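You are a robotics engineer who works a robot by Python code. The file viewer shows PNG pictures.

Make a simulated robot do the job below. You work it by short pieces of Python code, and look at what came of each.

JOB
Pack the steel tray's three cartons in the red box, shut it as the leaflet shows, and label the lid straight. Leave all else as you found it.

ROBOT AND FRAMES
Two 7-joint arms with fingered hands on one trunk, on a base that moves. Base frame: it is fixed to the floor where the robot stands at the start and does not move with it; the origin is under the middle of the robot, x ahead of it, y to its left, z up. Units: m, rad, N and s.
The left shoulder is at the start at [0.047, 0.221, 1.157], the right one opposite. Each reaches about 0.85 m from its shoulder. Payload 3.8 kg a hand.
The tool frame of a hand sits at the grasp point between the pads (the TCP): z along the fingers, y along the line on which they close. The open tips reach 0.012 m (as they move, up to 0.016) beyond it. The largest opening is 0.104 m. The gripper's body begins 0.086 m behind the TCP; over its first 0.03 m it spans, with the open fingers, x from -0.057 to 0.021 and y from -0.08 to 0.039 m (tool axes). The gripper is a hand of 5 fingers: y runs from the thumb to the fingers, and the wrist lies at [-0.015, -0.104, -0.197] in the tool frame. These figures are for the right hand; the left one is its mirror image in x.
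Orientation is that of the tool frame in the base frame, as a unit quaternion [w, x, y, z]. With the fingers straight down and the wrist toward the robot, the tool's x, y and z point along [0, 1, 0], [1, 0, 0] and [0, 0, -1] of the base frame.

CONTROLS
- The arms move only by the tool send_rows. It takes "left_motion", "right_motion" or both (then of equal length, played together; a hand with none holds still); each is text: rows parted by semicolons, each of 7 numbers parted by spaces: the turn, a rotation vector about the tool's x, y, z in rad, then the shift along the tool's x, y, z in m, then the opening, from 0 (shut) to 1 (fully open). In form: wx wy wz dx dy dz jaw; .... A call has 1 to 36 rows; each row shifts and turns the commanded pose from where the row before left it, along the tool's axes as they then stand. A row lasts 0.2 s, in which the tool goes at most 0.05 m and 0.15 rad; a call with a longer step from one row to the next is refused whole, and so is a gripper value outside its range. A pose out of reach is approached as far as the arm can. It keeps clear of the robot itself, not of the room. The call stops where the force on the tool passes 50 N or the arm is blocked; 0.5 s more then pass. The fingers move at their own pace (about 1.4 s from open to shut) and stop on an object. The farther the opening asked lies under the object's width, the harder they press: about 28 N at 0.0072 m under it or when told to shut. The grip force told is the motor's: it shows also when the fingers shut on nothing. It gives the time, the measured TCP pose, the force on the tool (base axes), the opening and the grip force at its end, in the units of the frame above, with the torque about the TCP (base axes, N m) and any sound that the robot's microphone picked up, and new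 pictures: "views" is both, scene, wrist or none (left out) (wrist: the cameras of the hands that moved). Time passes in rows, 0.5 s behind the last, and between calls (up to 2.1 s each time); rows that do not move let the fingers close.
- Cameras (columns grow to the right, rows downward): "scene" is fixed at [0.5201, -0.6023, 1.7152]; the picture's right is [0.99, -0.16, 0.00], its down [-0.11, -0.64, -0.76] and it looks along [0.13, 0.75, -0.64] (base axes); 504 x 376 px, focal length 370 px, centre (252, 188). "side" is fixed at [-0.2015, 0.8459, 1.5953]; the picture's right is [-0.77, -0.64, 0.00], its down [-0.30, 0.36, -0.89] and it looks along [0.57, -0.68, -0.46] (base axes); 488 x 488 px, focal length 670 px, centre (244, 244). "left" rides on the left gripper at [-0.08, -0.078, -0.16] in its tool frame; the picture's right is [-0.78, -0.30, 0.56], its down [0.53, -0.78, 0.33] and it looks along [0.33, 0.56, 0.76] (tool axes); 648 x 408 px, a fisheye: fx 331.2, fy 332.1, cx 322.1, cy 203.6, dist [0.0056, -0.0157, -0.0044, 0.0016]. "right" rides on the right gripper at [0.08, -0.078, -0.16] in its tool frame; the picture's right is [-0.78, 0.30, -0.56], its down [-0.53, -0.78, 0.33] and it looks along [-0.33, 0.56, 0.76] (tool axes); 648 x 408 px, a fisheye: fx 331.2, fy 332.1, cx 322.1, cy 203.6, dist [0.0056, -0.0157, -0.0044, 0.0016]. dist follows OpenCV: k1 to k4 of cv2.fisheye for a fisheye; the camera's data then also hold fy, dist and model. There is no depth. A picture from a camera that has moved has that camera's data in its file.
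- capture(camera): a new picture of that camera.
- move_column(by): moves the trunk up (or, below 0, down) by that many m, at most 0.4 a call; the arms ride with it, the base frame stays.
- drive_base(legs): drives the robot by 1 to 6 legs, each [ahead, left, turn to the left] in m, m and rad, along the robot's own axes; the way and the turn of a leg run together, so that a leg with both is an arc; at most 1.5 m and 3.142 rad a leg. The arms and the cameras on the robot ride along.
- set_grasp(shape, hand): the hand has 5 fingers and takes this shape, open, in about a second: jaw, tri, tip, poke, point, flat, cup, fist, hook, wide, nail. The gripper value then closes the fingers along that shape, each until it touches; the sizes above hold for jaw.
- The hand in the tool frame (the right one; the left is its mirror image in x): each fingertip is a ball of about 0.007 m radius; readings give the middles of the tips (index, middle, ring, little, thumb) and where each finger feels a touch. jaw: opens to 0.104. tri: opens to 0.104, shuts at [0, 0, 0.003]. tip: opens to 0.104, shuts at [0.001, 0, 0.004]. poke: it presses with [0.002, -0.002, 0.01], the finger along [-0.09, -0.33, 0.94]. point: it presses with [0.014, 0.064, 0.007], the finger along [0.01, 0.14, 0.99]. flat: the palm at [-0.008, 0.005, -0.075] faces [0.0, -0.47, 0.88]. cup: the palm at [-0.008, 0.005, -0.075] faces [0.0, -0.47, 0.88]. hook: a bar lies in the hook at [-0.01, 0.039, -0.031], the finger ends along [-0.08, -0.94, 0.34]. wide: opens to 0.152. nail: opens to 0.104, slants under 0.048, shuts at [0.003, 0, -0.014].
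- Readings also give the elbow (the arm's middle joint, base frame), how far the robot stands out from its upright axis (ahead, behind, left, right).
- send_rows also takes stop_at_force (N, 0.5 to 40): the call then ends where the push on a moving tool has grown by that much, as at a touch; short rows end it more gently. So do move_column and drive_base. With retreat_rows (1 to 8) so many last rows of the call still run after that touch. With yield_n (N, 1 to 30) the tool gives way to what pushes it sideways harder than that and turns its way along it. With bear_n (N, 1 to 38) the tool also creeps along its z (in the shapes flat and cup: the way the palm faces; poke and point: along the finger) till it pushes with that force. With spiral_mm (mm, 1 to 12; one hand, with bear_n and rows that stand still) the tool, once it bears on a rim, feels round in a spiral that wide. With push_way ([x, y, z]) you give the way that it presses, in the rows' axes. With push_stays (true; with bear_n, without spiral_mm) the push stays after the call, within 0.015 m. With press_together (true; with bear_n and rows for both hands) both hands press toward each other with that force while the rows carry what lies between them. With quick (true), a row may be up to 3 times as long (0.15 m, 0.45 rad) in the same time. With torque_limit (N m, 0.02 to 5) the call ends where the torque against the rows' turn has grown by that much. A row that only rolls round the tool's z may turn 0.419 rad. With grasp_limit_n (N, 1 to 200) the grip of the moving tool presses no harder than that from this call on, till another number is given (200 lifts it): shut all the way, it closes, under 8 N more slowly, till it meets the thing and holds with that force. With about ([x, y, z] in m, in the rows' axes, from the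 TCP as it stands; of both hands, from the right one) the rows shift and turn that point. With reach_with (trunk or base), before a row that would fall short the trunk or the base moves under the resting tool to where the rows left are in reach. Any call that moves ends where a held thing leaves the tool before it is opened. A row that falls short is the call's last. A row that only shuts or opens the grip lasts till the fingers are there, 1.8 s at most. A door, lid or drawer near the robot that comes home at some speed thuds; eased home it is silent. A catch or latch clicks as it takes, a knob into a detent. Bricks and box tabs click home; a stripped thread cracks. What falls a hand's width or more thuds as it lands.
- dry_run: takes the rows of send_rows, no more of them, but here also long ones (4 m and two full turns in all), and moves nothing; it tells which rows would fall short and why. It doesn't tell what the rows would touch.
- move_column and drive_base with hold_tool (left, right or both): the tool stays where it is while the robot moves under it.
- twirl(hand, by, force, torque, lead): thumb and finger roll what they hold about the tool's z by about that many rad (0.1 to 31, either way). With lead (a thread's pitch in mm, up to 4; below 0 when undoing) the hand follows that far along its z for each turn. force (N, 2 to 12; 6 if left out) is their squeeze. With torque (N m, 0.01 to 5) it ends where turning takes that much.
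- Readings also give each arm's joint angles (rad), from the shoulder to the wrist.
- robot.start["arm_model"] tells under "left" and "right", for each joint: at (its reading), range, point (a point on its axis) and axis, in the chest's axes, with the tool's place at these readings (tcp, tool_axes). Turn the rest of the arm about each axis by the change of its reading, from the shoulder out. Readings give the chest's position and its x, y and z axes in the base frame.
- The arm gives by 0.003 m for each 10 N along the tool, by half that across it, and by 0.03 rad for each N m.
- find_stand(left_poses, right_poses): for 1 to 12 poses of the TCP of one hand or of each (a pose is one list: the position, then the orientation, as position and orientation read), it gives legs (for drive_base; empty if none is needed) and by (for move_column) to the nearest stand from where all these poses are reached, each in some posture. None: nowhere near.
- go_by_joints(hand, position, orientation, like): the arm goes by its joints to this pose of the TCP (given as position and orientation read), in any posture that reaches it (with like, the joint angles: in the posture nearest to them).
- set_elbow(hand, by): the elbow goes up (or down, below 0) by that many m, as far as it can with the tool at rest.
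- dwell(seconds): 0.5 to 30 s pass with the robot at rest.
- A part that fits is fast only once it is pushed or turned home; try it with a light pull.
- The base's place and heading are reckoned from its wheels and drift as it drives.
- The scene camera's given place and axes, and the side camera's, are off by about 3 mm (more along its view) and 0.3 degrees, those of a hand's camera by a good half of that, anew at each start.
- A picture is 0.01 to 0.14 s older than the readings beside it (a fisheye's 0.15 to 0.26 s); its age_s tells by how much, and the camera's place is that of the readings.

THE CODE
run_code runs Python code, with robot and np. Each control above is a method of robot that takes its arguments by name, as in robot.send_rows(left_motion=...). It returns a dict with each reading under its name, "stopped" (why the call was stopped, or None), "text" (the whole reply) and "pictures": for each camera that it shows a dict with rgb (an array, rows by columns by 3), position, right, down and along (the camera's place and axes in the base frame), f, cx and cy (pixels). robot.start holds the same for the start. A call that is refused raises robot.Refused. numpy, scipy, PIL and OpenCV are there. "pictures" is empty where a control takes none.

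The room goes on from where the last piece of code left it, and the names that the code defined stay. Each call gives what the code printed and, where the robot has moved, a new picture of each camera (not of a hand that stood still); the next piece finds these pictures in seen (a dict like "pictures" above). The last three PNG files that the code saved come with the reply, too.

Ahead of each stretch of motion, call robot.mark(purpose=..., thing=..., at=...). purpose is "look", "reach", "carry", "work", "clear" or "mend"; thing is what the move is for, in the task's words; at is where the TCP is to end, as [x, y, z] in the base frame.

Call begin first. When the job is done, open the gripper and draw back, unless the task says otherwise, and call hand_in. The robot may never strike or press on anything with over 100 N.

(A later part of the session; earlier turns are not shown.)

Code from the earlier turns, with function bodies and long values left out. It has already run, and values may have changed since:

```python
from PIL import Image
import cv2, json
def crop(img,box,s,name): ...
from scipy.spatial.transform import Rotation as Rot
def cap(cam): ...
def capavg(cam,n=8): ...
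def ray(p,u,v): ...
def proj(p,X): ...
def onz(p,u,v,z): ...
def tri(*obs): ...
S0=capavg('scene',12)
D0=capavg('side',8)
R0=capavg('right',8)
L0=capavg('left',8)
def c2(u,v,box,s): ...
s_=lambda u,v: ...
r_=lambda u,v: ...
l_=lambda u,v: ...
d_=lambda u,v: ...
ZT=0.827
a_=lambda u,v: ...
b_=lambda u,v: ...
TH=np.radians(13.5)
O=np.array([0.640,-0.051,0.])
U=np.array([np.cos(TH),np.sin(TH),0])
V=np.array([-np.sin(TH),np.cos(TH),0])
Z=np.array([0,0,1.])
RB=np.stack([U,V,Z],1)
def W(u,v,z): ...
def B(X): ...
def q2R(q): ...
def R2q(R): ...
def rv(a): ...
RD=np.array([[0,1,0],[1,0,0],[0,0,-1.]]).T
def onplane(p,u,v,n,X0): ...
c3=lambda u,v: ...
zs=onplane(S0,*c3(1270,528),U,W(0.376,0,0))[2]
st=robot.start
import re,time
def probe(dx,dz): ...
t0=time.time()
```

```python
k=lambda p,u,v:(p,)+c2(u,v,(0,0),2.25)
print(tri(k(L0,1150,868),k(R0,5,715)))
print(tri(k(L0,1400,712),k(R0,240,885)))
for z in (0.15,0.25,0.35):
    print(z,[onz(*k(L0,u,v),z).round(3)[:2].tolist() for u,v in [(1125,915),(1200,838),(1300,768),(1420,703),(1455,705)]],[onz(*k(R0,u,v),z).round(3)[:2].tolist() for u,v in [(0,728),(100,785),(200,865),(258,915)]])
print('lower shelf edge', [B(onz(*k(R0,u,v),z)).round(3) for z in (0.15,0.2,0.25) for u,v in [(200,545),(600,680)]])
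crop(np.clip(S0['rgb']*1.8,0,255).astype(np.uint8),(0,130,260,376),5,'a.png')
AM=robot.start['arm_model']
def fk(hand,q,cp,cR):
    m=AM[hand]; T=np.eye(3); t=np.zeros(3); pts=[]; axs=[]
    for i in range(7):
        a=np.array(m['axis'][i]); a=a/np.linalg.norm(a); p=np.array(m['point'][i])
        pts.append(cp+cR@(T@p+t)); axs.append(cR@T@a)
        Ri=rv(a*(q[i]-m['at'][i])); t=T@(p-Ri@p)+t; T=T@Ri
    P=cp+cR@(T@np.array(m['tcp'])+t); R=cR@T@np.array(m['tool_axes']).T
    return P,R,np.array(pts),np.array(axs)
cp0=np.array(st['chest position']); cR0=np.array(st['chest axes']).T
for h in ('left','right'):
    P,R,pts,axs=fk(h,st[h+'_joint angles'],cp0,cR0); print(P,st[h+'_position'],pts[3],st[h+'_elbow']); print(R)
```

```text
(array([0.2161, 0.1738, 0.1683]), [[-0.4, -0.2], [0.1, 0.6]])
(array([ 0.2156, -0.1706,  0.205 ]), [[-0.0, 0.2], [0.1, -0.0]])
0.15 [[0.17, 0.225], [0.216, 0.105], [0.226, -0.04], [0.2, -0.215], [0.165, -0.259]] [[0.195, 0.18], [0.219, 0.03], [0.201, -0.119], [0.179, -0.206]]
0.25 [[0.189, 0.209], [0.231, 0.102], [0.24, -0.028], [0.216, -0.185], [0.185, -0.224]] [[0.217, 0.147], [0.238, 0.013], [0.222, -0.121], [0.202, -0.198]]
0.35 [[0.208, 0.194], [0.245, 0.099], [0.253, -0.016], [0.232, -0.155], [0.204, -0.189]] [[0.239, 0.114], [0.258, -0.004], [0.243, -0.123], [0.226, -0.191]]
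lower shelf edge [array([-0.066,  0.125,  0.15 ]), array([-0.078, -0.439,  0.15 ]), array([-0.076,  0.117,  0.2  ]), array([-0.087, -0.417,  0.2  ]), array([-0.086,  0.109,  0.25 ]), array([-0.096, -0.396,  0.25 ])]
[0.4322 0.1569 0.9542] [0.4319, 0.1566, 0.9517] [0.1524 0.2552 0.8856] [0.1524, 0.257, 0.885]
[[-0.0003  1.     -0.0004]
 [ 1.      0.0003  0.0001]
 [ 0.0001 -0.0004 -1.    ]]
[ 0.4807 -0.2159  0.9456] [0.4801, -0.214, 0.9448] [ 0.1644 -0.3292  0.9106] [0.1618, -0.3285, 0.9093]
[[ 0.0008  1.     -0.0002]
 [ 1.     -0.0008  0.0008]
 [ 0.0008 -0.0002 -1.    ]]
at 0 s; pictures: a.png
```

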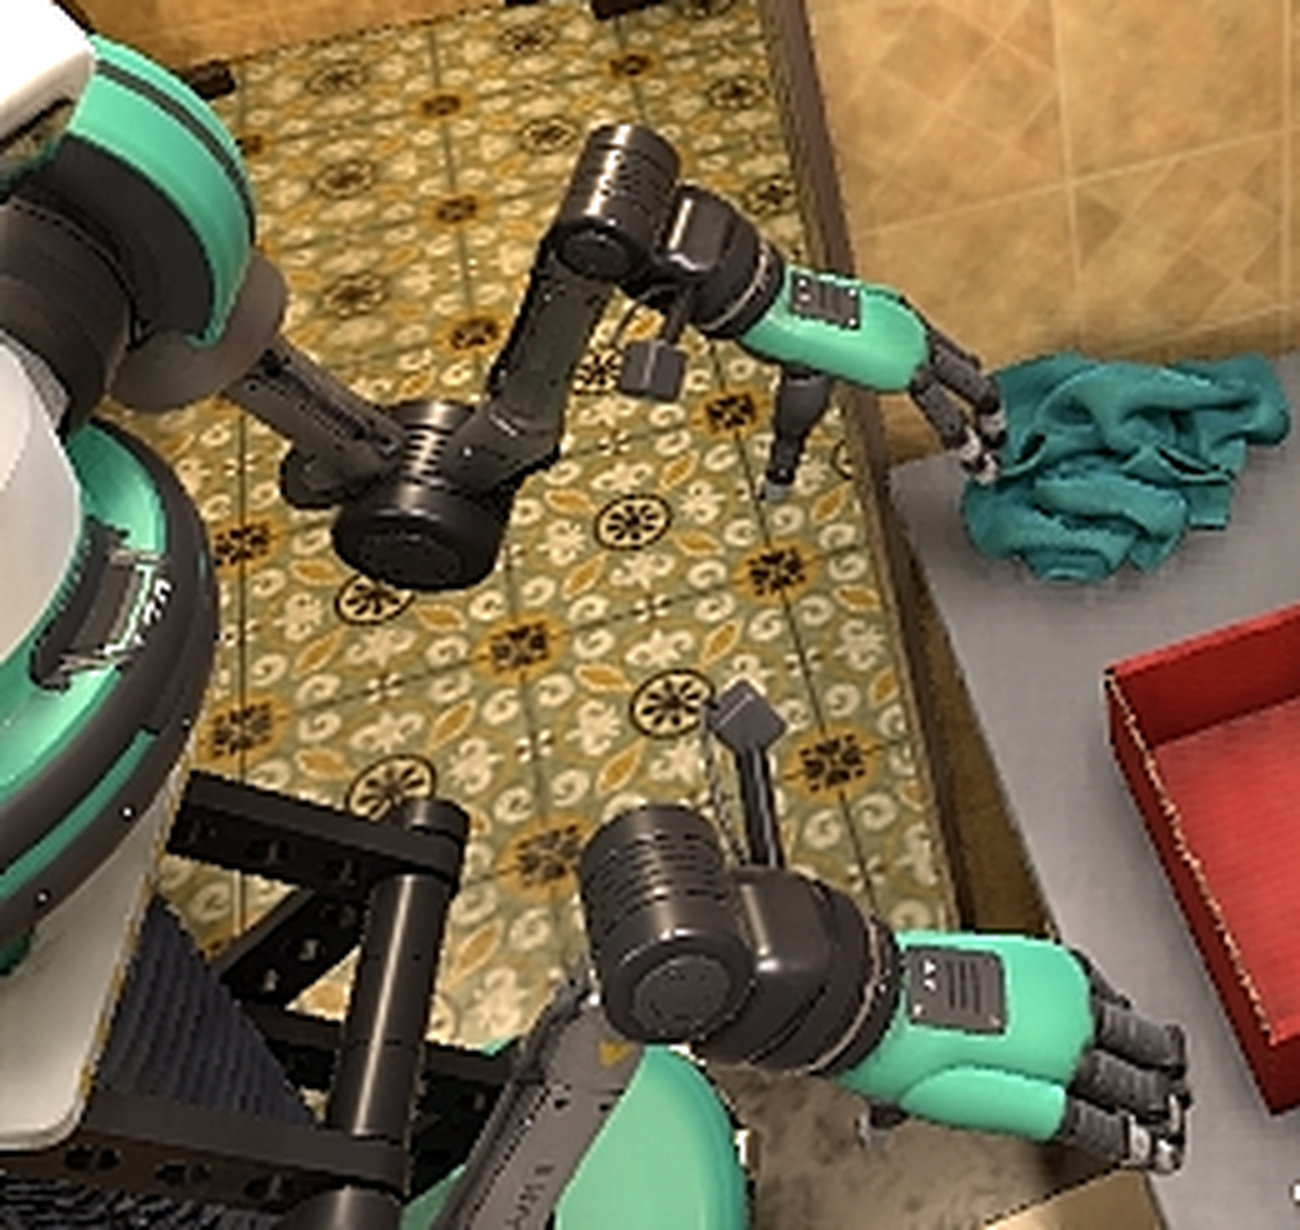

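```python
from scipy.optimize import least_squares
def rod(a,t):
    K=np.array([[0,-a[2],a[1]],[a[2],0,-a[0]],[-a[1],a[0],0]]); return np.eye(3)+np.sin(t)*K+(1-np.cos(t))*K@K
MD={h:dict(ax=np.array(AM[h]['axis'])/np.linalg.norm(AM[h]['axis'],axis=1)[:,None],pt=np.array(AM[h]['point']),at=np.array(AM[h]['at']),tcp=np.array(AM[h]['tcp']),R=np.array(AM[h]['tool_axes']).T,rng=np.array(AM[h]['range'])) for h in ('left','right')}
def fk(hand,q,cp,cR):
    m=MD[hand]; T=cR.copy(); t=cp.copy(); pts=np.zeros((7,3)); axs=np.zeros((7,3))
    for i in range(7):
        a=m['ax'][i]; p=m['pt'][i]
        pts[i]=T@p+t; axs[i]=T@a
        Ri=rod(a,q[i]-m['at'][i]); t=T@(p-Ri@p)+t; T=T@Ri
    return T@m['tcp']+t,T@m['R'],pts,axs
def swivel(hand,pts):
    s,e,w=pts[1],pts[3],pts[5]; n=(w-s)/np.linalg.norm(w-s); d=-Z+n[2]*n; d/=np.linalg.norm(d)
    o=np.cross(n,Z); o/=np.linalg.norm(o)
    if hand=='left': o=-o
    return np.arctan2((e-s)@o,(e-s)@d)
def ik(hand,P,R,cp,cR,sw,q0=None):
    m=MD[hand]; q0=np.array([0.8,0.7,-0.2,1.3,0.2,-0.9,0.3]) if q0 is None else np.array(q0)
    def f(q):
        p,r,pts,axs=fk(hand,q,cp,cR)
        return np.r_[(p-P)*10,Rot.from_matrix(r@R.T).as_rotvec()*2,0.3*(swivel(hand,pts)-sw)]
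    s=least_squares(f,np.clip(q0,m['rng'][:,0]+.02,m['rng'][:,1]-.02),bounds=(m['rng'][:,0]+.01,m['rng'][:,1]-.01),max_nfev=60)
    e=f(s.x); return s.x,np.linalg.norm(e[:3])/10,np.linalg.norm(e[3:6])/2,e[6]/0.3
def chest_for(u,v,hd,by):
    Rz=rv([0,0,TH+np.radians(hd)]); pit=np.radians(7.5-60*by)
    cR=Rz@rv([0,pit,0]); sh=W(u,v,0)+Rz@np.array([0.05-0.42*by,0,1.157+by]); return sh-cR@np.array([0.04,0,0]),cR
def dbox(X,lo,hi):
    return np.linalg.norm(np.maximum(np.maximum(np.array(lo)-X,X-np.array(hi)),0),axis=-1)
OBS={'lid':([0.073,-0.102,0.83],[0.077,0.102,1.105]),'flap':([0.073,-0.167,0.92],[0.077,0.167,1.02]),'flap2':([0.073,-0.135,0.92],[0.077,0.135,1.035]),
'shelf':([0.172,-0.047,1.165],[0.38,0.39,1.45]),'table':([-0.139,-0.69,0],[0.38,0.39,0.827]),'disp':([-0.08,-0.275,0.8],[0.052,-0.16,0.9]),'rack':([-0.115,-0.66,0.8],[0.31,-0.35,0.91]),
'wallB':([0.36,-1,0],[1,1,2]),'wallR':([-2,-1,0],[1,-0.68,2]),'wallL':([-0.19,0.385,0],[1,0.55,2]),'cloth':([-0.11,0.19,0.8],[0.15,0.39,0.875])}
def spheres(hand,P,R,pts,axs):
    S=[];N=[]
    def add(n,a,b,r,k=6):
        for t in np.linspace(0,1,k): S.append(np.r_[a+(b-a)*t,r]); N.append(n)
    add('upper',pts[1],pts[3],0.04); add('elbow',pts[3]-axs[3]*0.025,pts[3]+axs[3]*0.025,0.052,3); add('fore',pts[3],pts[5],0.032,14)
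    add('wrist',pts[5]-axs[5]*0.022,pts[5]+axs[5]*0.022,0.036,3)
    sx=1 if hand=='right' else -1
    T=lambda x,y,z:P+R@np.array([sx*x,y,z])
    add('flange',T(-0.015,-0.075,-0.155),T(-0.015,-0.055,-0.13),0.043,2); add('cam',T(0.04,-0.08,-0.16),T(0.08,-0.082,-0.166),0.022,3)
    add('palm',T(-0.017,-0.03,-0.11),T(-0.017,0.005,-0.075),0.04,3)
    return np.array(S),N
def clear(hand,q,cp,cR,obs=None,n=3):
    P,R,pts,axs=fk(hand,q,cp,cR); S,N=spheres(hand,P,R,pts,axs); X=B(S[:,:3]); out=[]
    for k,(lo,hi) in (obs or OBS).items():
        d=dbox(X,lo,hi)-S[:,3]; i=d.argmin(); out.append((round(float(d[i]),3),k,N[i]))
    return sorted(out)[:n]
def Rh(yaw,tilt=0,roll=0):
    # yaw (deg, box frame) of tool y from +u; tilt: wrist lowered toward -y; roll about tool y
    return rv([0,0,TH+np.radians(yaw)])@RD@rv([-np.radians(tilt),0,0])@rv([0,np.radians(roll),0])
poses={'blue':(W(0.222,0.072,0.84),Rh(76,5)),'green':(W(0.21,-0.006,0.84),Rh(89,5)),'pink':(W(0.197,-0.065,0.84),Rh(77,5)),'via':(W(0.075,-0.25,0.94),Rh(80,5)),'inL':(W(0.008,0.05,0.845),Rh(90,5)),'inR':(W(0.008,-0.05,0.845),Rh(90,0))}
print(B(poses['blue'][0]+poses['blue'][1]@[-0.015,-0.104,-0.197]))
for stand in [(-0.42,-0.2,30,0),(-0.42,-0.25,30,-0.08)]:
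    cp,cR=chest_for(*stand); print(stand)
    for nm,(P,R) in poses.items():
        for sw in (30,60,90,120):
            q,ep,er,es=ik('right',P,R,cp,cR,np.radians(sw))
            print(' ',nm,sw,q.round(2),round(ep,3),round(er,2),round(np.degrees(es)),clear('right',q,cp,cR,n=2))
```

```text
[ 0.2073 -0.0488  1.0272]
(-0.42, -0.2, 30, 0)
  blue 30 [ 1.07  0.18 -0.51  0.9   0.91 -1.09 -0.6 ] 0.0 0.0 0 [(-0.028, 'flap', 'fore'), (-0.005, 'flap2', 'fore')]
  blue 60 [ 1.24  0.35 -1.03  0.9   1.32 -0.9  -0.49] 0.0 0.0 0 [(-0.002, 'flap', 'fore'), (0.013, 'flap2', 'fore')]
  blue 90 [ 1.48  0.41 -1.59  0.9   1.8  -0.68 -0.48] 0.0 0.0 0 [(0.022, 'flap', 'cam'), (0.022, 'flap2', 'cam')]
  blue 120 [ 1.73  0.34 -2.14  0.9   2.45 -0.5  -0.68] 0.0 0.0 0 [(0.022, 'flap', 'cam'), (0.022, 'flap2', 'cam')]
  green 30 [ 0.93  0.33 -0.4   1.1   1.07 -1.29 -0.86] 0.0 0.0 0 [(0.02, 'rack', 'elbow'), (0.026, 'disp', 'elbow')]
  green 60 [ 1.13  0.56 -0.92  1.1   1.49 -1.05 -0.78] 0.0 0.0 0 [(0.029, 'flap', 'cam'), (0.029, 'flap2', 'cam')]
  green 90 [ 1.46  0.65 -1.55  1.1   1.98 -0.79 -0.84] 0.0 0.0 0 [(0.029, 'flap', 'cam'), (0.029, 'flap2', 'cam')]
  green 120 [ 1.79  0.57 -2.18  1.1   2.65 -0.6  -1.11] 0.0 0.0 0 [(0.029, 'flap', 'cam'), (0.029, 'flap2', 'cam')]
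  pink 30 [ 0.68  0.44 -0.26  1.46  0.95 -1.3  -0.61] 0.0 0.0 0 [(-0.03, 'rack', 'elbow'), (-0.002, 'flap', 'cam')]
  pink 60 [ 0.9   0.76 -0.76  1.46  1.3  -1.   -0.46] 0.0 0.0 0 [(-0.002, 'flap', 'cam'), (-0.001, 'flap2', 'cam')]
  pink 90 [ 1.39  0.92 -1.51  1.46  1.69 -0.67 -0.42] 0.0 0.0 0 [(-0.002, 'flap', 'cam'), (-0.001, 'flap2', 'cam')]
  pink 120 [ 1.92  0.79 -2.29  1.46  2.35 -0.38 -0.71] 0.0 0.0 0 [(-0.002, 'flap', 'cam'), (-0.001, 'flap2', 'cam')]
  via 30 [ 0.15  0.58  0.41  2.2   1.25 -1.74 -0.56] 0.0 0.0 0 [(-0.012, 'rack', 'elbow'), (0.03, 'table', 'elbow')]
  via 60 [-0.13  1.03  0.42  2.2   1.54 -1.3  -0.49] 0.0 0.0 0 [(0.021, 'wallR', 'elbow'), (0.038, 'rack', 'elbow')]
  via 90 [-1.14  1.4   1.2   2.2   1.84 -0.88 -0.54] 0.0 0.0 -1 [(-0.002, 'wallR', 'elbow'), (0.049, 'flap', 'palm')]
  via 120 [-1.14  1.4   1.2   2.19  1.84 -0.88 -0.54] 0.001 0.0 -31 [(-0.001, 'wallR', 'elbow'), (0.048, 'flap', 'palm')]
  inL 30 [ 0.61  0.31 -0.58  1.8   0.8  -1.31 -0.33] 0.0 0.0 0 [(-0.045, 'rack', 'elbow'), (-0.007, 'flap2', 'wrist')]
  inL 60 [ 0.95  0.61 -1.04  1.8   1.05 -1.   -0.08] 0.0 0.0 0 [(-0.008, 'flap2', 'wrist'), (-0.008, 'lid', 'wrist')]
  inL 90 [ 1.48  0.7  -1.67  1.8   1.26 -0.65  0.14] 0.0 0.0 0 [(-0.008, 'flap2', 'wrist'), (-0.008, 'lid', 'wrist')]
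  inL 120 [ 1.97  0.53 -2.26  1.8   1.44 -0.27  0.33] 0.0 0.0 0 [(-0.007, 'flap2', 'wrist'), (-0.007, 'lid', 'wrist')]
  inR 30 [ 0.4   0.44 -0.37  2.04  0.85 -1.49 -0.4 ] 0.0 0.0 0 [(-0.045, 'rack', 'elbow'), (-0.002, 'flap', 'wrist')]
  inR 60 [ 0.72  0.83 -0.81  2.04  1.1  -1.14 -0.16] 0.0 0.0 0 [(-0.001, 'flap', 'wrist'), (0.0, 'flap2', 'wrist')]
  inR 90 [ 1.44  1.   -1.63  2.04  1.3  -0.74  0.03] 0.0 0.0 0 [(-0.001, 'flap2', 'wrist'), (0.0, 'flap', 'wrist')]
  inR 120 [ 2.12  0.78 -2.41  2.04  1.48 -0.33  0.18] 0.0 0.0 0 [(-0.002, 'flap2', 'wrist'), (0.002, 'flap', 'wrist')]
(-0.42, -0.25, 30, -0.08)
  blue 30 [ 1.23  0.14 -0.54  1.04  0.84 -1.23 -0.41] 0.0 0.0 0 [(-0.02, 'disp', 'elbow'), (-0.008, 'flap', 'fore')]
  blue 60 [ 1.42  0.34 -1.03  1.04  1.25 -1.02 -0.27] 0.0 0.0 0 [(0.015, 'rack', 'elbow'), (0.017, 'flap', 'fore')]
  blue 90 [ 1.7   0.41 -1.58  1.04  1.69 -0.77 -0.24] 0.0 0.0 0 [(0.022, 'flap', 'cam'), (0.022, 'flap2', 'cam')]
  blue 120 [ 1.98  0.33 -2.13  1.04  2.28 -0.55 -0.4 ] 0.0 0.0 0 [(0.022, 'flap', 'cam'), (0.022, 'flap2', 'cam')]
  green 30 [ 1.1   0.31 -0.43  1.26  1.03 -1.4  -0.65] 0.0 0.0 0 [(-0.043, 'rack', 'elbow'), (0.004, 'disp', 'elbow')]
  green 60 [ 1.32  0.56 -0.94  1.26  1.44 -1.13 -0.55] 0.0 0.0 0 [(-0.008, 'rack', 'elbow'), (0.029, 'flap', 'cam')]
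  green 90 [ 1.69  0.66 -1.57  1.26  1.9  -0.84 -0.59] 0.0 0.0 0 [(0.029, 'flap', 'cam'), (0.029, 'flap2', 'cam')]
  green 120 [ 2.07  0.56 -2.2   1.26  2.53 -0.61 -0.85] 0.0 0.0 0 [(0.029, 'flap', 'cam'), (0.029, 'flap2', 'cam')]
  pink 30 [ 0.88  0.42 -0.32  1.6   0.93 -1.43 -0.41] 0.0 0.0 0 [(-0.052, 'rack', 'elbow'), (-0.01, 'table', 'elbow')]
  pink 60 [ 1.13  0.76 -0.8   1.6   1.27 -1.12 -0.24] 0.0 0.0 0 [(-0.029, 'rack', 'elbow'), (-0.002, 'flap', 'cam')]
  pink 90 [ 1.67  0.91 -1.56  1.6   1.62 -0.77 -0.18] 0.0 0.0 0 [(-0.002, 'flap', 'cam'), (-0.001, 'flap2', 'cam')]
  pink 120 [ 2.22  0.76 -2.32  1.6   2.18 -0.43 -0.38] 0.0 0.0 0 [(-0.002, 'flap', 'cam'), (-0.001, 'flap2', 'cam')]
  via 30 [ 0.48  0.66  0.3   2.29  1.34 -1.84 -0.26] 0.0 0.0 0 [(-0.052, 'rack', 'elbow'), (-0.024, 'table', 'elbow')]
  via 60 [ 0.23  1.14  0.33  2.29  1.62 -1.39 -0.22] 0.0 0.0 0 [(-0.019, 'rack', 'elbow'), (-0.003, 'wallR', 'elbow')]
  via 90 [-1.14  1.46  1.54  2.29  1.87 -1.01 -0.29] 0.0 0.0 -4 [(-0.029, 'wallR', 'elbow'), (0.049, 'flap', 'palm')]
  via 120 [-1.14  1.46  1.53  2.29  1.87 -1.01 -0.29] 0.001 0.0 -34 [(-0.029, 'wallR', 'elbow'), (0.048, 'flap', 'palm')]
  inL 30 [ 0.86  0.22 -0.64  1.85  0.78 -1.47 -0.15] 0.0 0.0 0 [(-0.052, 'rack', 'elbow'), (-0.031, 'table', 'elbow')]
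  inL 60 [ 1.21  0.51 -1.05  1.85  1.07 -1.15  0.09] 0.0 0.0 0 [(-0.04, 'rack', 'elbow'), (-0.008, 'flap2', 'wrist')]
  inL 90 [ 1.71  0.62 -1.62  1.85  1.31 -0.79  0.27] 0.0 0.0 0 [(-0.007, 'flap2', 'wrist'), (-0.007, 'lid', 'wrist')]
  inL 120 [ 2.2   0.48 -2.17  1.85  1.59 -0.39  0.36] 0.0 0.0 0 [(-0.007, 'flap2', 'wrist'), (-0.007, 'lid', 'wrist')]
  inR 30 [ 0.7   0.37 -0.47  2.11  0.86 -1.65 -0.18] 0.0 0.0 0 [(-0.052, 'rack', 'elbow'), (-0.047, 'table', 'elbow')]
  inR 60 [ 1.05  0.75 -0.88  2.11  1.14 -1.29  0.05] 0.0 0.0 0 [(-0.047, 'rack', 'elbow'), (-0.001, 'flap2', 'wrist')]
  inR 90 [ 1.72  0.91 -1.61  2.11  1.37 -0.88  0.2 ] 0.0 0.0 0 [(-0.002, 'flap2', 'wrist'), (0.002, 'flap', 'wrist')]
  inR 120 [ 2.37  0.72 -2.31  2.11  1.63 -0.45  0.25] 0.0 0.0 0 [(-0.002, 'flap2', 'wrist'), (0.002, 'flap', 'wrist')]
at 0 s; pictures: none, as the robot has not moved
```

```python
def ortho(p,org,ax,ay,xr,yr,res,grid=0.01,gain=1.5):
    xs=np.arange(xr[0],xr[1],res); ys=np.arange(yr[0],yr[1],res)
    X=org[None,None]+xs[None,:,None]*np.asarray(ax)[None,None]+ys[:,None,None]*np.asarray(ay)[None,None]
    uv=proj(p,X).astype(np.float32)
    im=cv2.remap(p['rgb'],uv[...,0],uv[...,1],cv2.INTER_CUBIC)
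    im=np.clip(im*float(gain),0,255).astype(np.uint8).copy()
    if grid:
        ov=im.copy()
        for g in np.arange(np.ceil(xr[0]/grid)*grid,xr[1],grid):
            c=int(round((g-xr[0])/res)); big=round(g/grid)%5==0
            cv2.line(ov,(c,0),(c,im.shape[0]),(255,255,0) if big else (0,255,255),1)
            if big or grid>=0.02: cv2.putText(im,f'{g:.2f}',(c+2,14),0,0.45,(255,255,255),1);cv2.putText(ov,f'{g:.2f}',(c+2,14),0,0.45,(255,255,255),1)
        for g in np.arange(np.ceil(yr[0]/grid)*grid,yr[1],grid):
            c=int(round((g-yr[0])/res)); big=round(g/grid)%5==0
            cv2.line(ov,(0,c),(im.shape[1],c),(255,255,0) if big else (0,255,255),1)
            if big or grid>=0.02: cv2.putText(im,f'{g:.2f}',(2,c-2),0,0.45,(255,255,255),1);cv2.putText(ov,f'{g:.2f}',(2,c-2),0,0.45,(255,255,255),1)
        im=cv2.addWeighted(im,0.7,ov,0.3,0)
    return im
def save(im,n): Image.fromarray(im).save(n)
Pl=np.array(st['left_position']); Rl=q2R(st['left_orientation']); Pr=np.array(st['right_position']); Rr=q2R(st['right_orientation'])
save(ortho(S0,Pl,Rl[:,1],Rl[:,2],(-0.17,0.11),(-0.27,0.04),0.0003),'a.png')
save(ortho(R0,Pr,Rr[:,1],Rr[:,2],(-0.12,0.11),(-0.17,0.04),0.00022),'b.png')
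save(ortho(S0,W(0,0,0.849),U,-V,(0.1,0.33),(-0.14,0.13),0.00025,gain=1.8),'c.png')
```

```text
at 0 s; pictures: a.png, b.png, c.png
```

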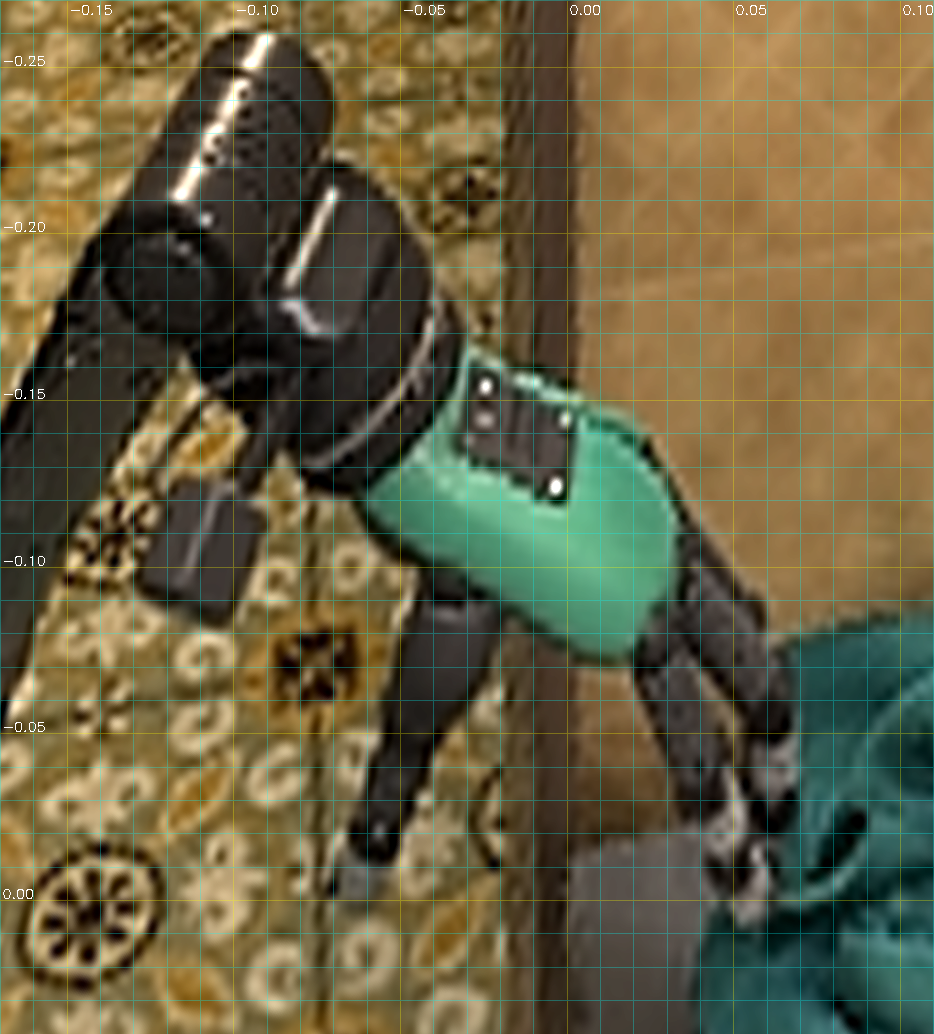

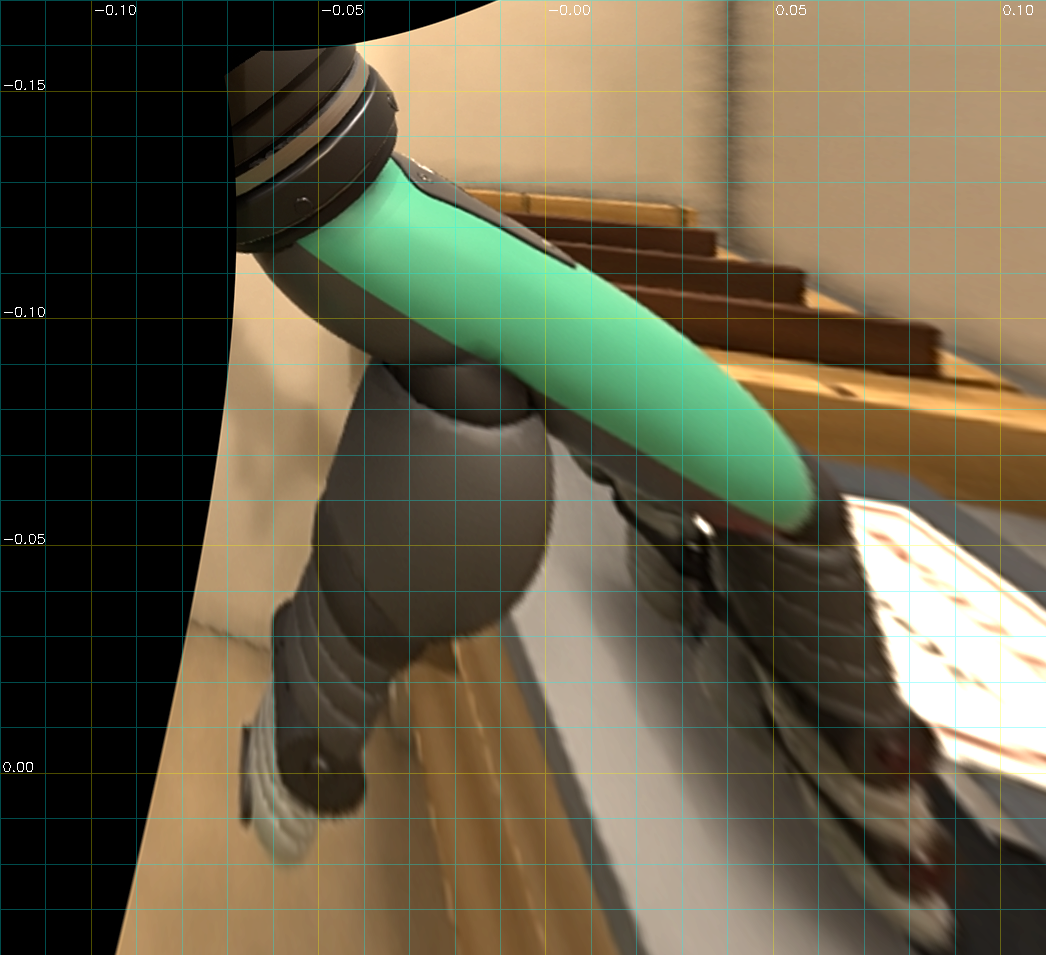

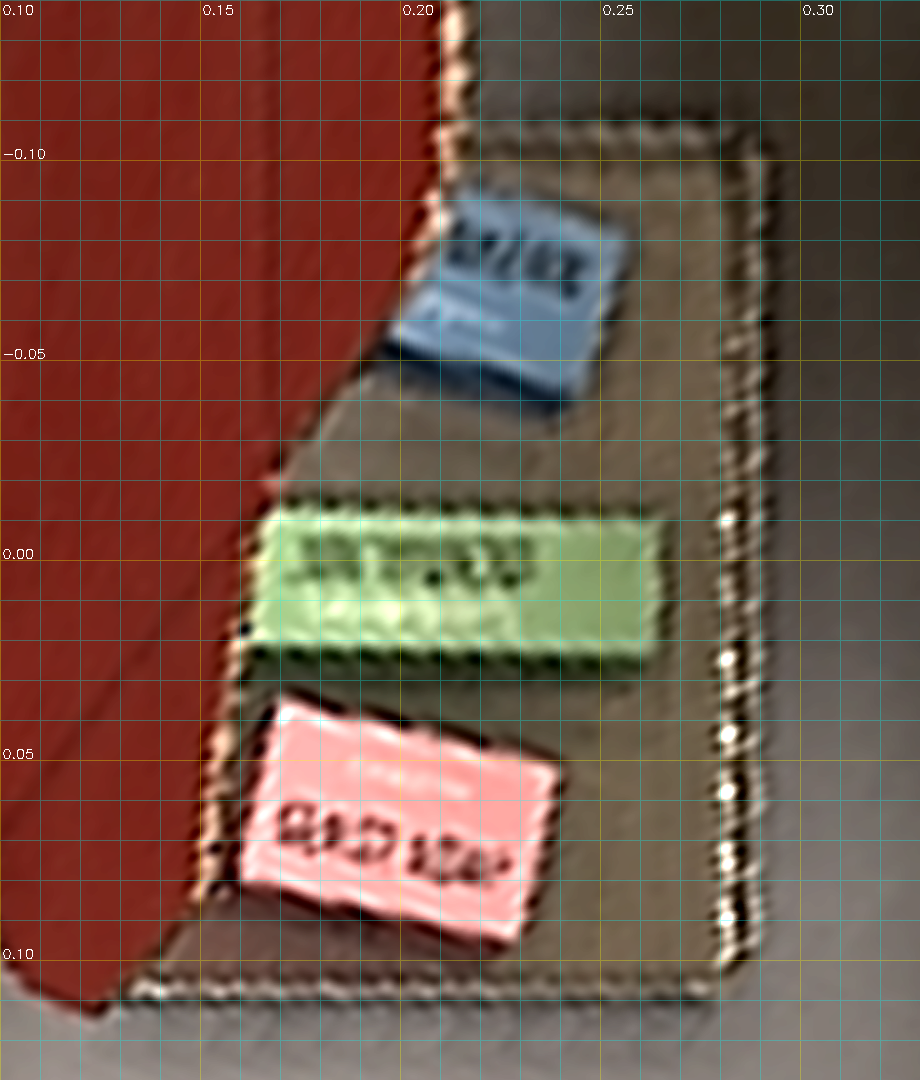

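```python
X,e=tri(k(R0,203,497),k(L0,1087,558)) if callable(k) else (None,None)
kk=lambda p,u,v:(p,)+c2(u,v,(0,0),2.25)
X,e=tri(kk(R0,203,497),kk(L0,1087,558)); print(B(X),e); zl=X[2]-0.015
print([B(onz(*kk(R0,u,v),zl)).round(3) for u,v in [(200,545),(600,680)]],[B(onz(*kk(L0,u,v),zl)).round(3) for u,v in [(1150,560),(1425,210)]])
print('mid shelf',[B(onplane(D0,*c2(828,765,(0,0),2.5),V,W(0,v,0))).round(3) for v in (-0.58,-0.62)],'low',[B(onplane(D0,*c2(812,958,(0,0),2.5),V,W(0,v,0))).round(3) for v in (-0.58,-0.62)])
for z in (0.45,0.5,0.55): print(z,[B(onz(*kk(R0,u,v),z)).round(3) for u,v in [(380,545),(720,655)]])
for z in (0.5,0.6,0.7): print('knee',z,onz(S0,*c2(465,830,(0,130),5),z),onz(S0,*c2(410,1200,(0,130),5),z))
base_pts=np.array([(0.238,0),(0.23,-0.11),(0.218,-0.18),(0.2,-0.225),(0.17,-0.265),(0.12,-0.30)])
poses={'blue':(W(0.222,0.072,0.842),Rh(76,5)),'green':(W(0.215,-0.006,0.842),Rh(89,5)),'pink':(W(0.2,-0.065,0.842),Rh(82,5,4)),'via':(W(0.075,-0.24,0.95),Rh(50,5)),'in1':(W(0.0,0.04,0.845),Rh(0,0)),'in2':(W(0.0,-0.04,0.845),Rh(0,0)),'in3':(W(-0.005,0.0,0.845),Rh(70,0))}
for hd in (15,30):
  a=np.radians(hd); uo=-0.145-max(base_pts[:,0]*np.cos(a)-base_pts[:,1]*np.sin(a))
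  for v0 in (-0.12,-0.2):
    for by in (0.0,):
      cp,cR=chest_for(uo,v0,hd,by); print(hd,round(uo,3),v0,by)
      for nm,(P,R) in poses.items():
        o=[]
        for sw in (30,55,80):
            q,ep,er,es=ik('right',P,R,cp,cR,np.radians(sw)); c=clear('right',q,cp,cR,n=4); c=[x for x in c if x[2]!='cam'][:1]
            o.append((sw,round(ep,3),round(np.degrees(es)),round(q[3],2),round(q[5],2),c))
        print('  ',nm,re.sub(r'np.float64|[\(\)\[\]\']','',str(o)))
```

```text
[-0.0176  0.1349  0.1933] [[0.1, -0.5], [0.3, 0.4]]
[array([-0.072,  0.121,  0.178]), array([-0.083, -0.426,  0.178])] [array([-0.073,  0.079,  0.178]), array([-0.084, -0.604,  0.178])]
mid shelf [array([-0.087, -0.58 ,  0.493]), array([-0.074, -0.62 ,  0.466])] low [array([-0.084, -0.58 ,  0.197]), array([-0.071, -0.62 ,  0.163])]
0.45 [array([-0.069, -0.077,  0.45 ]), array([-0.077, -0.44 ,  0.45 ])]
0.5 [array([-0.083, -0.073,  0.5  ]), array([-0.09 , -0.408,  0.5  ])]
0.55 [array([-0.097, -0.069,  0.55 ]), array([-0.104, -0.377,  0.55 ])]
knee 0.5 [0.0586 0.2948 0.5   ] [0.0675 0.0149 0.5   ]
knee 0.6 [0.0966 0.221  0.6   ] [ 0.1047 -0.0359  0.6   ]
knee 0.7 [0.1346 0.1472 0.7   ] [ 0.142  -0.0867  0.7   ]
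15 -0.402 -0.12 0.0
   blue 30, 0.0, 0, 0.88, -1.12, -0.026, flap, fore, 55, 0.0, 0, 0.88, -0.97, -0.017, flap, fore, 80, 0.0, 0, 0.88, -0.79, 0.007, flap, fore
   green 30, 0.0, 0, 0.99, -1.33, 0.012, flap, fore, 55, 0.0, 0, 0.99, -1.14, 0.031, flap, fore, 80, 0.0, 0, 0.99, -0.95, 0.05, table, palm
   pink 30, 0.0, 0, 1.23, -1.4, 0.001, rack, elbow, 55, 0.0, 0, 1.23, -1.17, 0.03, rack, elbow, 80, 0.0, 0, 1.23, -0.93, 0.049, table, palm
   via 30, 0.0, 0, 2.31, -1.65, 0.037, rack, elbow, 55, 0.0, 0, 2.31, -1.32, 0.046, flap, palm, 80, 0.0, 0, 2.31, -0.96, 0.03, wallR, elbow
   in1 30, 0.0, 0, 1.89, -1.91, -0.005, disp, elbow, 55, 0.0, 0, 1.89, -1.89, 0.01, disp, elbow, 80, 0.0, 0, 1.89, -1.74, 0.028, flap, palm
   in2 30, 0.0, 0, 2.15, -1.91, -0.029, rack, elbow, 55, 0.0, 0, 2.15, -1.88, -0.01, rack, elbow, 80, 0.0, 0, 2.15, -1.73, 0.028, flap, palm
   in3 30, 0.0, 0, 2.08, -1.44, -0.024, rack, elbow, 55, 0.0, 0, 2.08, -1.21, -0.009, rack, elbow, 80, 0.0, 0, 2.08, -0.94, 0.02, flap, palm
15 -0.402 -0.2 0.0
   blue 30, 0.002, 0, 0.19, -0.91, -0.006, flap2, fore, 55, 0.002, 0, 0.19, -0.87, -0.006, flap2, fore, 80, 0.002, 0, 0.19, -0.84, -0.006, flap2, fore
   green 30, 0.0, 0, 0.67, -1.2, 0.021, flap, fore, 55, 0.0, 0, 0.67, -1.07, 0.034, flap, fore, 80, 0.0, 0, 0.67, -0.94, 0.05, table, palm
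   pink 30, 0.0, 0, 1.06, -1.29, 0.013, rack, elbow, 55, 0.0, 0, 1.06, -1.1, 0.042, rack, elbow, 80, 0.0, 0, 1.06, -0.89, 0.049, table, palm
   via 30, 0.0, 0, 2.29, -1.63, 0.001, rack, elbow, 55, 0.0, 0, 2.29, -1.33, 0.018, wallR, elbow, 80, 0.0, 0, 2.29, -1.0, -0.014, wallR, elbow
   in1 30, 0.0, 0, 1.57, -1.85, 0.013, disp, elbow, 55, 0.0, 0, 1.57, -1.83, 0.027, disp, elbow, 80, 0.0, 0, 1.57, -1.69, 0.028, flap, palm
   in2 30, 0.0, 0, 1.89, -1.91, -0.036, rack, elbow, 55, 0.0, 0, 1.89, -1.89, -0.003, rack, elbow, 80, 0.0, 0, 1.89, -1.74, 0.028, flap, palm
   in3 30, 0.0, 0, 1.87, -1.4, -0.035, rack, elbow, 55, 0.0, 0, 1.87, -1.2, -0.002, rack, elbow, 80, 0.0, 0, 1.87, -0.95, 0.02, flap, palm
30 -0.431 -0.12 0.0
   blue 30, 0.0, 0, 1.14, -1.2, -0.03, flap, fore, 55, 0.0, 0, 1.14, -1.0, -0.017, flap, fore, 80, 0.0, 0, 1.14, -0.78, 0.012, flap, fore
   green 30, 0.0, 0, 1.21, -1.39, 0.007, disp, elbow, 55, 0.0, 0, 1.21, -1.17, 0.036, rack, elbow, 80, 0.0, 0, 1.21, -0.94, 0.05, table, palm
   pink 30, 0.0, 0, 1.39, -1.45, -0.008, rack, elbow, 55, 0.0, 0, 1.39, -1.2, 0.019, rack, elbow, 80, 0.0, 0, 1.39, -0.93, 0.049, table, palm
   via 30, 0.0, 0, 2.36, -1.68, 0.041, rack, fore, 55, 0.0, 0, 2.36, -1.33, 0.046, flap, palm, 80, 0.0, 0, 2.36, -0.96, 0.046, flap, palm
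   in1 30, 0.0, 0, 2.05, -1.96, -0.02, disp, elbow, 55, 0.0, 0, 2.05, -1.93, 0.004, disp, elbow, 80, 0.0, 0, 2.05, -1.78, 0.028, flap, palm
   in2 30, 0.0, 0, 2.29, -1.92, -0.033, rack, elbow, 55, 0.0, 0, 2.29, -1.9, -0.011, rack, elbow, 80, 0.0, 0, 2.29, -1.76, 0.028, flap, palm
   in3 30, 0.0, 0, 2.22, -1.46, -0.02, rack, elbow, 55, 0.0, 0, 2.22, -1.21, -0.011, rack, elbow, 80, 0.0, 0, 2.22, -0.94, 0.02, flap, palm
30 -0.431 -0.2 0.0
   blue 30, 0.0, 0, 0.82, -1.07, -0.029, flap, fore, 55, 0.0, 0, 0.82, -0.93, -0.009, flap, fore, 80, 0.0, 0, 0.82, -0.77, 0.012, flap, fore
   green 30, 0.0, 0, 1.0, -1.28, 0.025, flap, fore, 55, 0.0, 0, 1.0, -1.1, 0.048, rack, elbow, 80, 0.0, 0, 1.0, -0.9, 0.05, table, palm
   pink 30, 0.0, 0, 1.26, -1.35, -0.01, rack, elbow, 55, 0.0, 0, 1.26, -1.12, 0.027, rack, elbow, 80, 0.0, 0, 1.26, -0.88, 0.049, table, palm
   via 30, 0.0, 0, 2.38, -1.65, 0.01, rack, elbow, 55, 0.0, 0, 2.38, -1.34, 0.03, rack, elbow, 80, 0.0, 0, 2.38, -0.99, -0.003, wallR, elbow
   in1 30, 0.0, 0, 1.75, -1.92, -0.009, disp, elbow, 55, 0.0, 0, 1.75, -1.9, 0.016, disp, elbow, 80, 0.0, 0, 1.75, -1.75, 0.028, flap, palm
   in2 30, 0.0, 0, 2.05, -1.96, -0.046, rack, elbow, 55, 0.0, 0, 2.05, -1.93, -0.008, rack, elbow, 80, 0.0, 0, 2.05, -1.78, 0.028, flap, palm
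   in3 30, 0.0, 0, 2.02, -1.43, -0.044, rack, elbow, 55, 0.0, 0, 2.02, -1.22, -0.007, rack, elbow, 80, 0.0, 0, 2.02, -0.97, 0.02, flap, palm
at 0 s; pictures: none, as the robot has not moved
```

```python
save(np.hstack([ortho(p,W(0,0,0),-V,-U,(-0.6,0.8),(-0.1,1.1),0.002,grid=0.1) for p in (R0,L0)]),'a.png')
save(ortho(D0,W(0,0,0),-V,-U,(-0.6,0.8),(-0.1,1.1),0.002,grid=0.1),'b.png')
def chest_for(u,v,hd,by):
    Rz=rv([0,0,TH+np.radians(hd)]); pit=np.radians(7.5-60*by)
    cR=Rz@rv([0,pit,0]); sh=W(u,v,0)+Rz@np.array([0.05-0.35*by,0,1.157+by]); return sh-cR@np.array([0.04,0,0]),cR
poses['blue']=(W(0.222,0.068,0.842),Rh(74,7))
for hd,v0,by in [(30,-0.15,0.0),(30,-0.15,0.06),(30,-0.2,0.06),(40,-0.17,0.06),(40,-0.17,0.1)]:
      a=np.radians(hd); uo=-0.115-max(base_pts[:,0]*np.cos(a)-base_pts[:,1]*np.sin(a))
      cp,cR=chest_for(uo,v0,hd,by); print(hd,round(uo,3),v0,by)
      for nm,(P,R) in poses.items():
        o=[]
        for sw in (45,70,95):
            q,ep,er,es=ik('right',P,R,cp,cR,np.radians(sw)); c=clear('right',q,cp,cR,n=4); c=[x for x in c if x[2] not in('cam','palm')][:1]
            o.append((sw,round(ep,3),round(np.degrees(es)),round(q[3],2),round(q[5],2),c))
        print('  ',nm,re.sub(r'np.float64|[\(\)\[\]\']','',str(o)))
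```

```text
30 -0.401 -0.15 0.0
   blue 45, 0.0, 0, 1.28, -1.04, -0.003, flap, fore, 70, 0.0, 0, 1.28, -0.81, 0.016, flap, fore, 95, 0.0, 0, 1.28, -0.56, 
   green 45, 0.0, 0, 1.32, -1.23, 0.008, rack, elbow, 70, 0.0, 0, 1.32, -0.98, , 95, 0.0, 0, 1.32, -0.74, 
   pink 45, 0.0, 0, 1.51, -1.27, -0.01, rack, elbow, 70, 0.0, 0, 1.51, -0.99, , 95, 0.0, 0, 1.51, -0.72, 
   via 45, 0.0, 0, 2.49, -1.48, 0.034, rack, elbow, 70, 0.0, 0, 2.49, -1.12, 0.032, wallR, elbow, 95, 0.0, -12, 2.49, -0.92, 0.023, wallR, elbow
   in1 45, 0.001, 2, 2.0, -2.0, -0.019, disp, elbow, 70, 0.0, 0, 1.99, -1.9, , 95, 0.0, 0, 1.99, -1.69, 
   in2 45, 0.001, 1, 2.26, -2.0, -0.039, rack, elbow, 70, 0.0, 0, 2.26, -1.9, 0.044, rack, elbow, 95, 0.0, 0, 2.26, -1.69, 
   in3 45, 0.0, 0, 2.23, -1.33, -0.041, rack, elbow, 70, 0.0, 0, 2.23, -1.09, 0.043, rack, elbow, 95, 0.0, 0, 2.23, -0.83, 
30 -0.401 -0.15 0.06
   blue 45, 0.0, 0, 1.01, -0.9, -0.009, flap, fore, 70, 0.0, 0, 1.01, -0.71, 0.014, flap, fore, 95, 0.0, 0, 1.01, -0.51, 
   green 45, 0.0, 0, 1.07, -1.12, 0.033, flap, fore, 70, 0.0, 0, 1.07, -0.91, , 95, 0.0, 0, 1.07, -0.72, 
   pink 45, 0.0, 0, 1.29, -1.16, 0.044, rack, elbow, 70, 0.0, 0, 1.29, -0.92, , 95, 0.0, 0, 1.29, -0.68, 
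   via 45, 0.0, 0, 2.39, -1.33, 0.087, wallR, elbow, 70, 0.0, 0, 2.39, -1.0, 0.03, wallR, elbow, 95, 0.0, -8, 2.39, -0.77, 0.02, wallR, elbow
   in1 45, 0.0, 0, 1.84, -1.83, 0.031, disp, elbow, 70, 0.0, 0, 1.84, -1.75, , 95, 0.0, 0, 1.84, -1.57, 
   in2 45, 0.0, 0, 2.1, -1.82, 0.011, rack, elbow, 70, 0.0, 0, 2.1, -1.75, , 95, 0.0, 0, 2.1, -1.58, 
   in3 45, 0.0, 0, 2.06, -1.17, 0.012, rack, elbow, 70, 0.0, 0, 2.06, -0.95, , 95, 0.0, 0, 2.06, -0.73, 
30 -0.401 -0.2 0.06
   blue 45, 0.0, 0, 0.78, -0.83, -0.001, flap, fore, 70, 0.0, 0, 0.78, -0.68, 0.016, flap, fore, 95, 0.0, 0, 0.78, -0.53, 
   green 45, 0.0, 0, 0.91, -1.07, , 70, 0.0, 0, 0.91, -0.89, , 95, 0.0, 0, 0.91, -0.72, 
   pink 45, 0.0, 0, 1.19, -1.11, , 70, 0.0, 0, 1.19, -0.88, , 95, 0.0, 0, 1.19, -0.66, 
   via 45, 0.0, 0, 2.38, -1.32, 0.048, wallR, elbow, 70, 0.0, 0, 2.38, -1.02, -0.003, wallR, elbow, 95, 0.0, -4, 2.38, -0.75, -0.01, wallR, elbow
   in1 45, 0.0, 0, 1.64, -1.8, 0.04, rack, elbow, 70, 0.0, 0, 1.64, -1.72, , 95, 0.0, 0, 1.64, -1.55, 
   in2 45, 0.0, 0, 1.94, -1.83, 0.013, rack, elbow, 70, 0.0, 0, 1.94, -1.76, , 95, 0.0, 0, 1.94, -1.58, 
   in3 45, 0.0, 0, 1.93, -1.17, 0.013, rack, elbow, 70, 0.0, 0, 1.93, -0.97, , 95, 0.0, 0, 1.93, -0.74, 
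40 -0.416 -0.17 0.06
   blue 45, 0.0, 0, 1.12, -0.91, -0.008, flap, fore, 70, 0.0, 0, 1.12, -0.71, 0.018, flap, fore, 95, 0.0, 0, 1.12, -0.49, 
   green 45, 0.0, 0, 1.17, -1.13, , 70, 0.0, 0, 1.17, -0.9, , 95, 0.0, 0, 1.17, -0.69, 
   pink 45, 0.0, 0, 1.37, -1.17, 0.038, rack, elbow, 70, 0.0, 0, 1.38, -0.91, , 95, 0.0, 0, 1.38, -0.66, 
   via 45, 0.0, 0, 2.43, -1.33, 0.091, wallR, elbow, 70, 0.0, 0, 2.43, -1.0, 0.033, wallR, elbow, 95, 0.0, 0, 2.43, -0.64, 0.022, wallR, elbow
   in1 45, 0.0, 0, 1.88, -1.86, 0.028, disp, elbow, 70, 0.0, 0, 1.88, -1.78, , 95, 0.0, 0, 1.88, -1.6, 
   in2 45, 0.0, 0, 2.14, -1.84, 0.011, rack, elbow, 70, 0.0, 0, 2.14, -1.78, , 95, 0.0, 0, 2.14, -1.61, 
   in3 45, 0.0, 0, 2.11, -1.17, 0.011, rack, elbow, 70, 0.0, 0, 2.11, -0.96, , 95, 0.0, 0, 2.11, -0.74, 
40 -0.416 -0.17 0.1
   blue 45, 0.0, 0, 0.9, -0.81, 0.002, flap, fore, 70, 0.0, 0, 0.9, -0.64, , 95, 0.0, 0, 0.9, -0.47, 
   green 45, 0.0, 0, 0.97, -1.05, , 70, 0.0, 0, 0.97, -0.86, , 95, 0.0, 0, 0.97, -0.69, 
   pink 45, 0.0, 0, 1.21, -1.09, , 70, 0.0, 0, 1.21, -0.86, , 95, 0.0, 0, 1.21, -0.64, 
   via 45, 0.0, 0, 2.35, -1.23, 0.087, wallR, elbow, 70, 0.0, 0, 2.35, -0.92, 0.031, wallR, elbow, 95, 0.0, 0, 2.35, -0.59, 0.021, wallR, elbow
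   in1 45, 0.0, 0, 1.75, -1.74, , 70, 0.0, 0, 1.75, -1.68, , 95, 0.0, 0, 1.75, -1.52, 
   in2 45, 0.0, 0, 2.01, -1.73, 0.046, rack, elbow, 70, 0.0, 0, 2.01, -1.68, , 95, 0.0, 0, 2.01, -1.53, 
   in3 45, 0.0, 0, 1.98, -1.06, 0.047, rack, elbow, 70, 0.0, 0, 1.98, -0.87, , 95, 0.0, 0, 1.98, -0.68,
at 0 s; pictures: a.png, b.png
```

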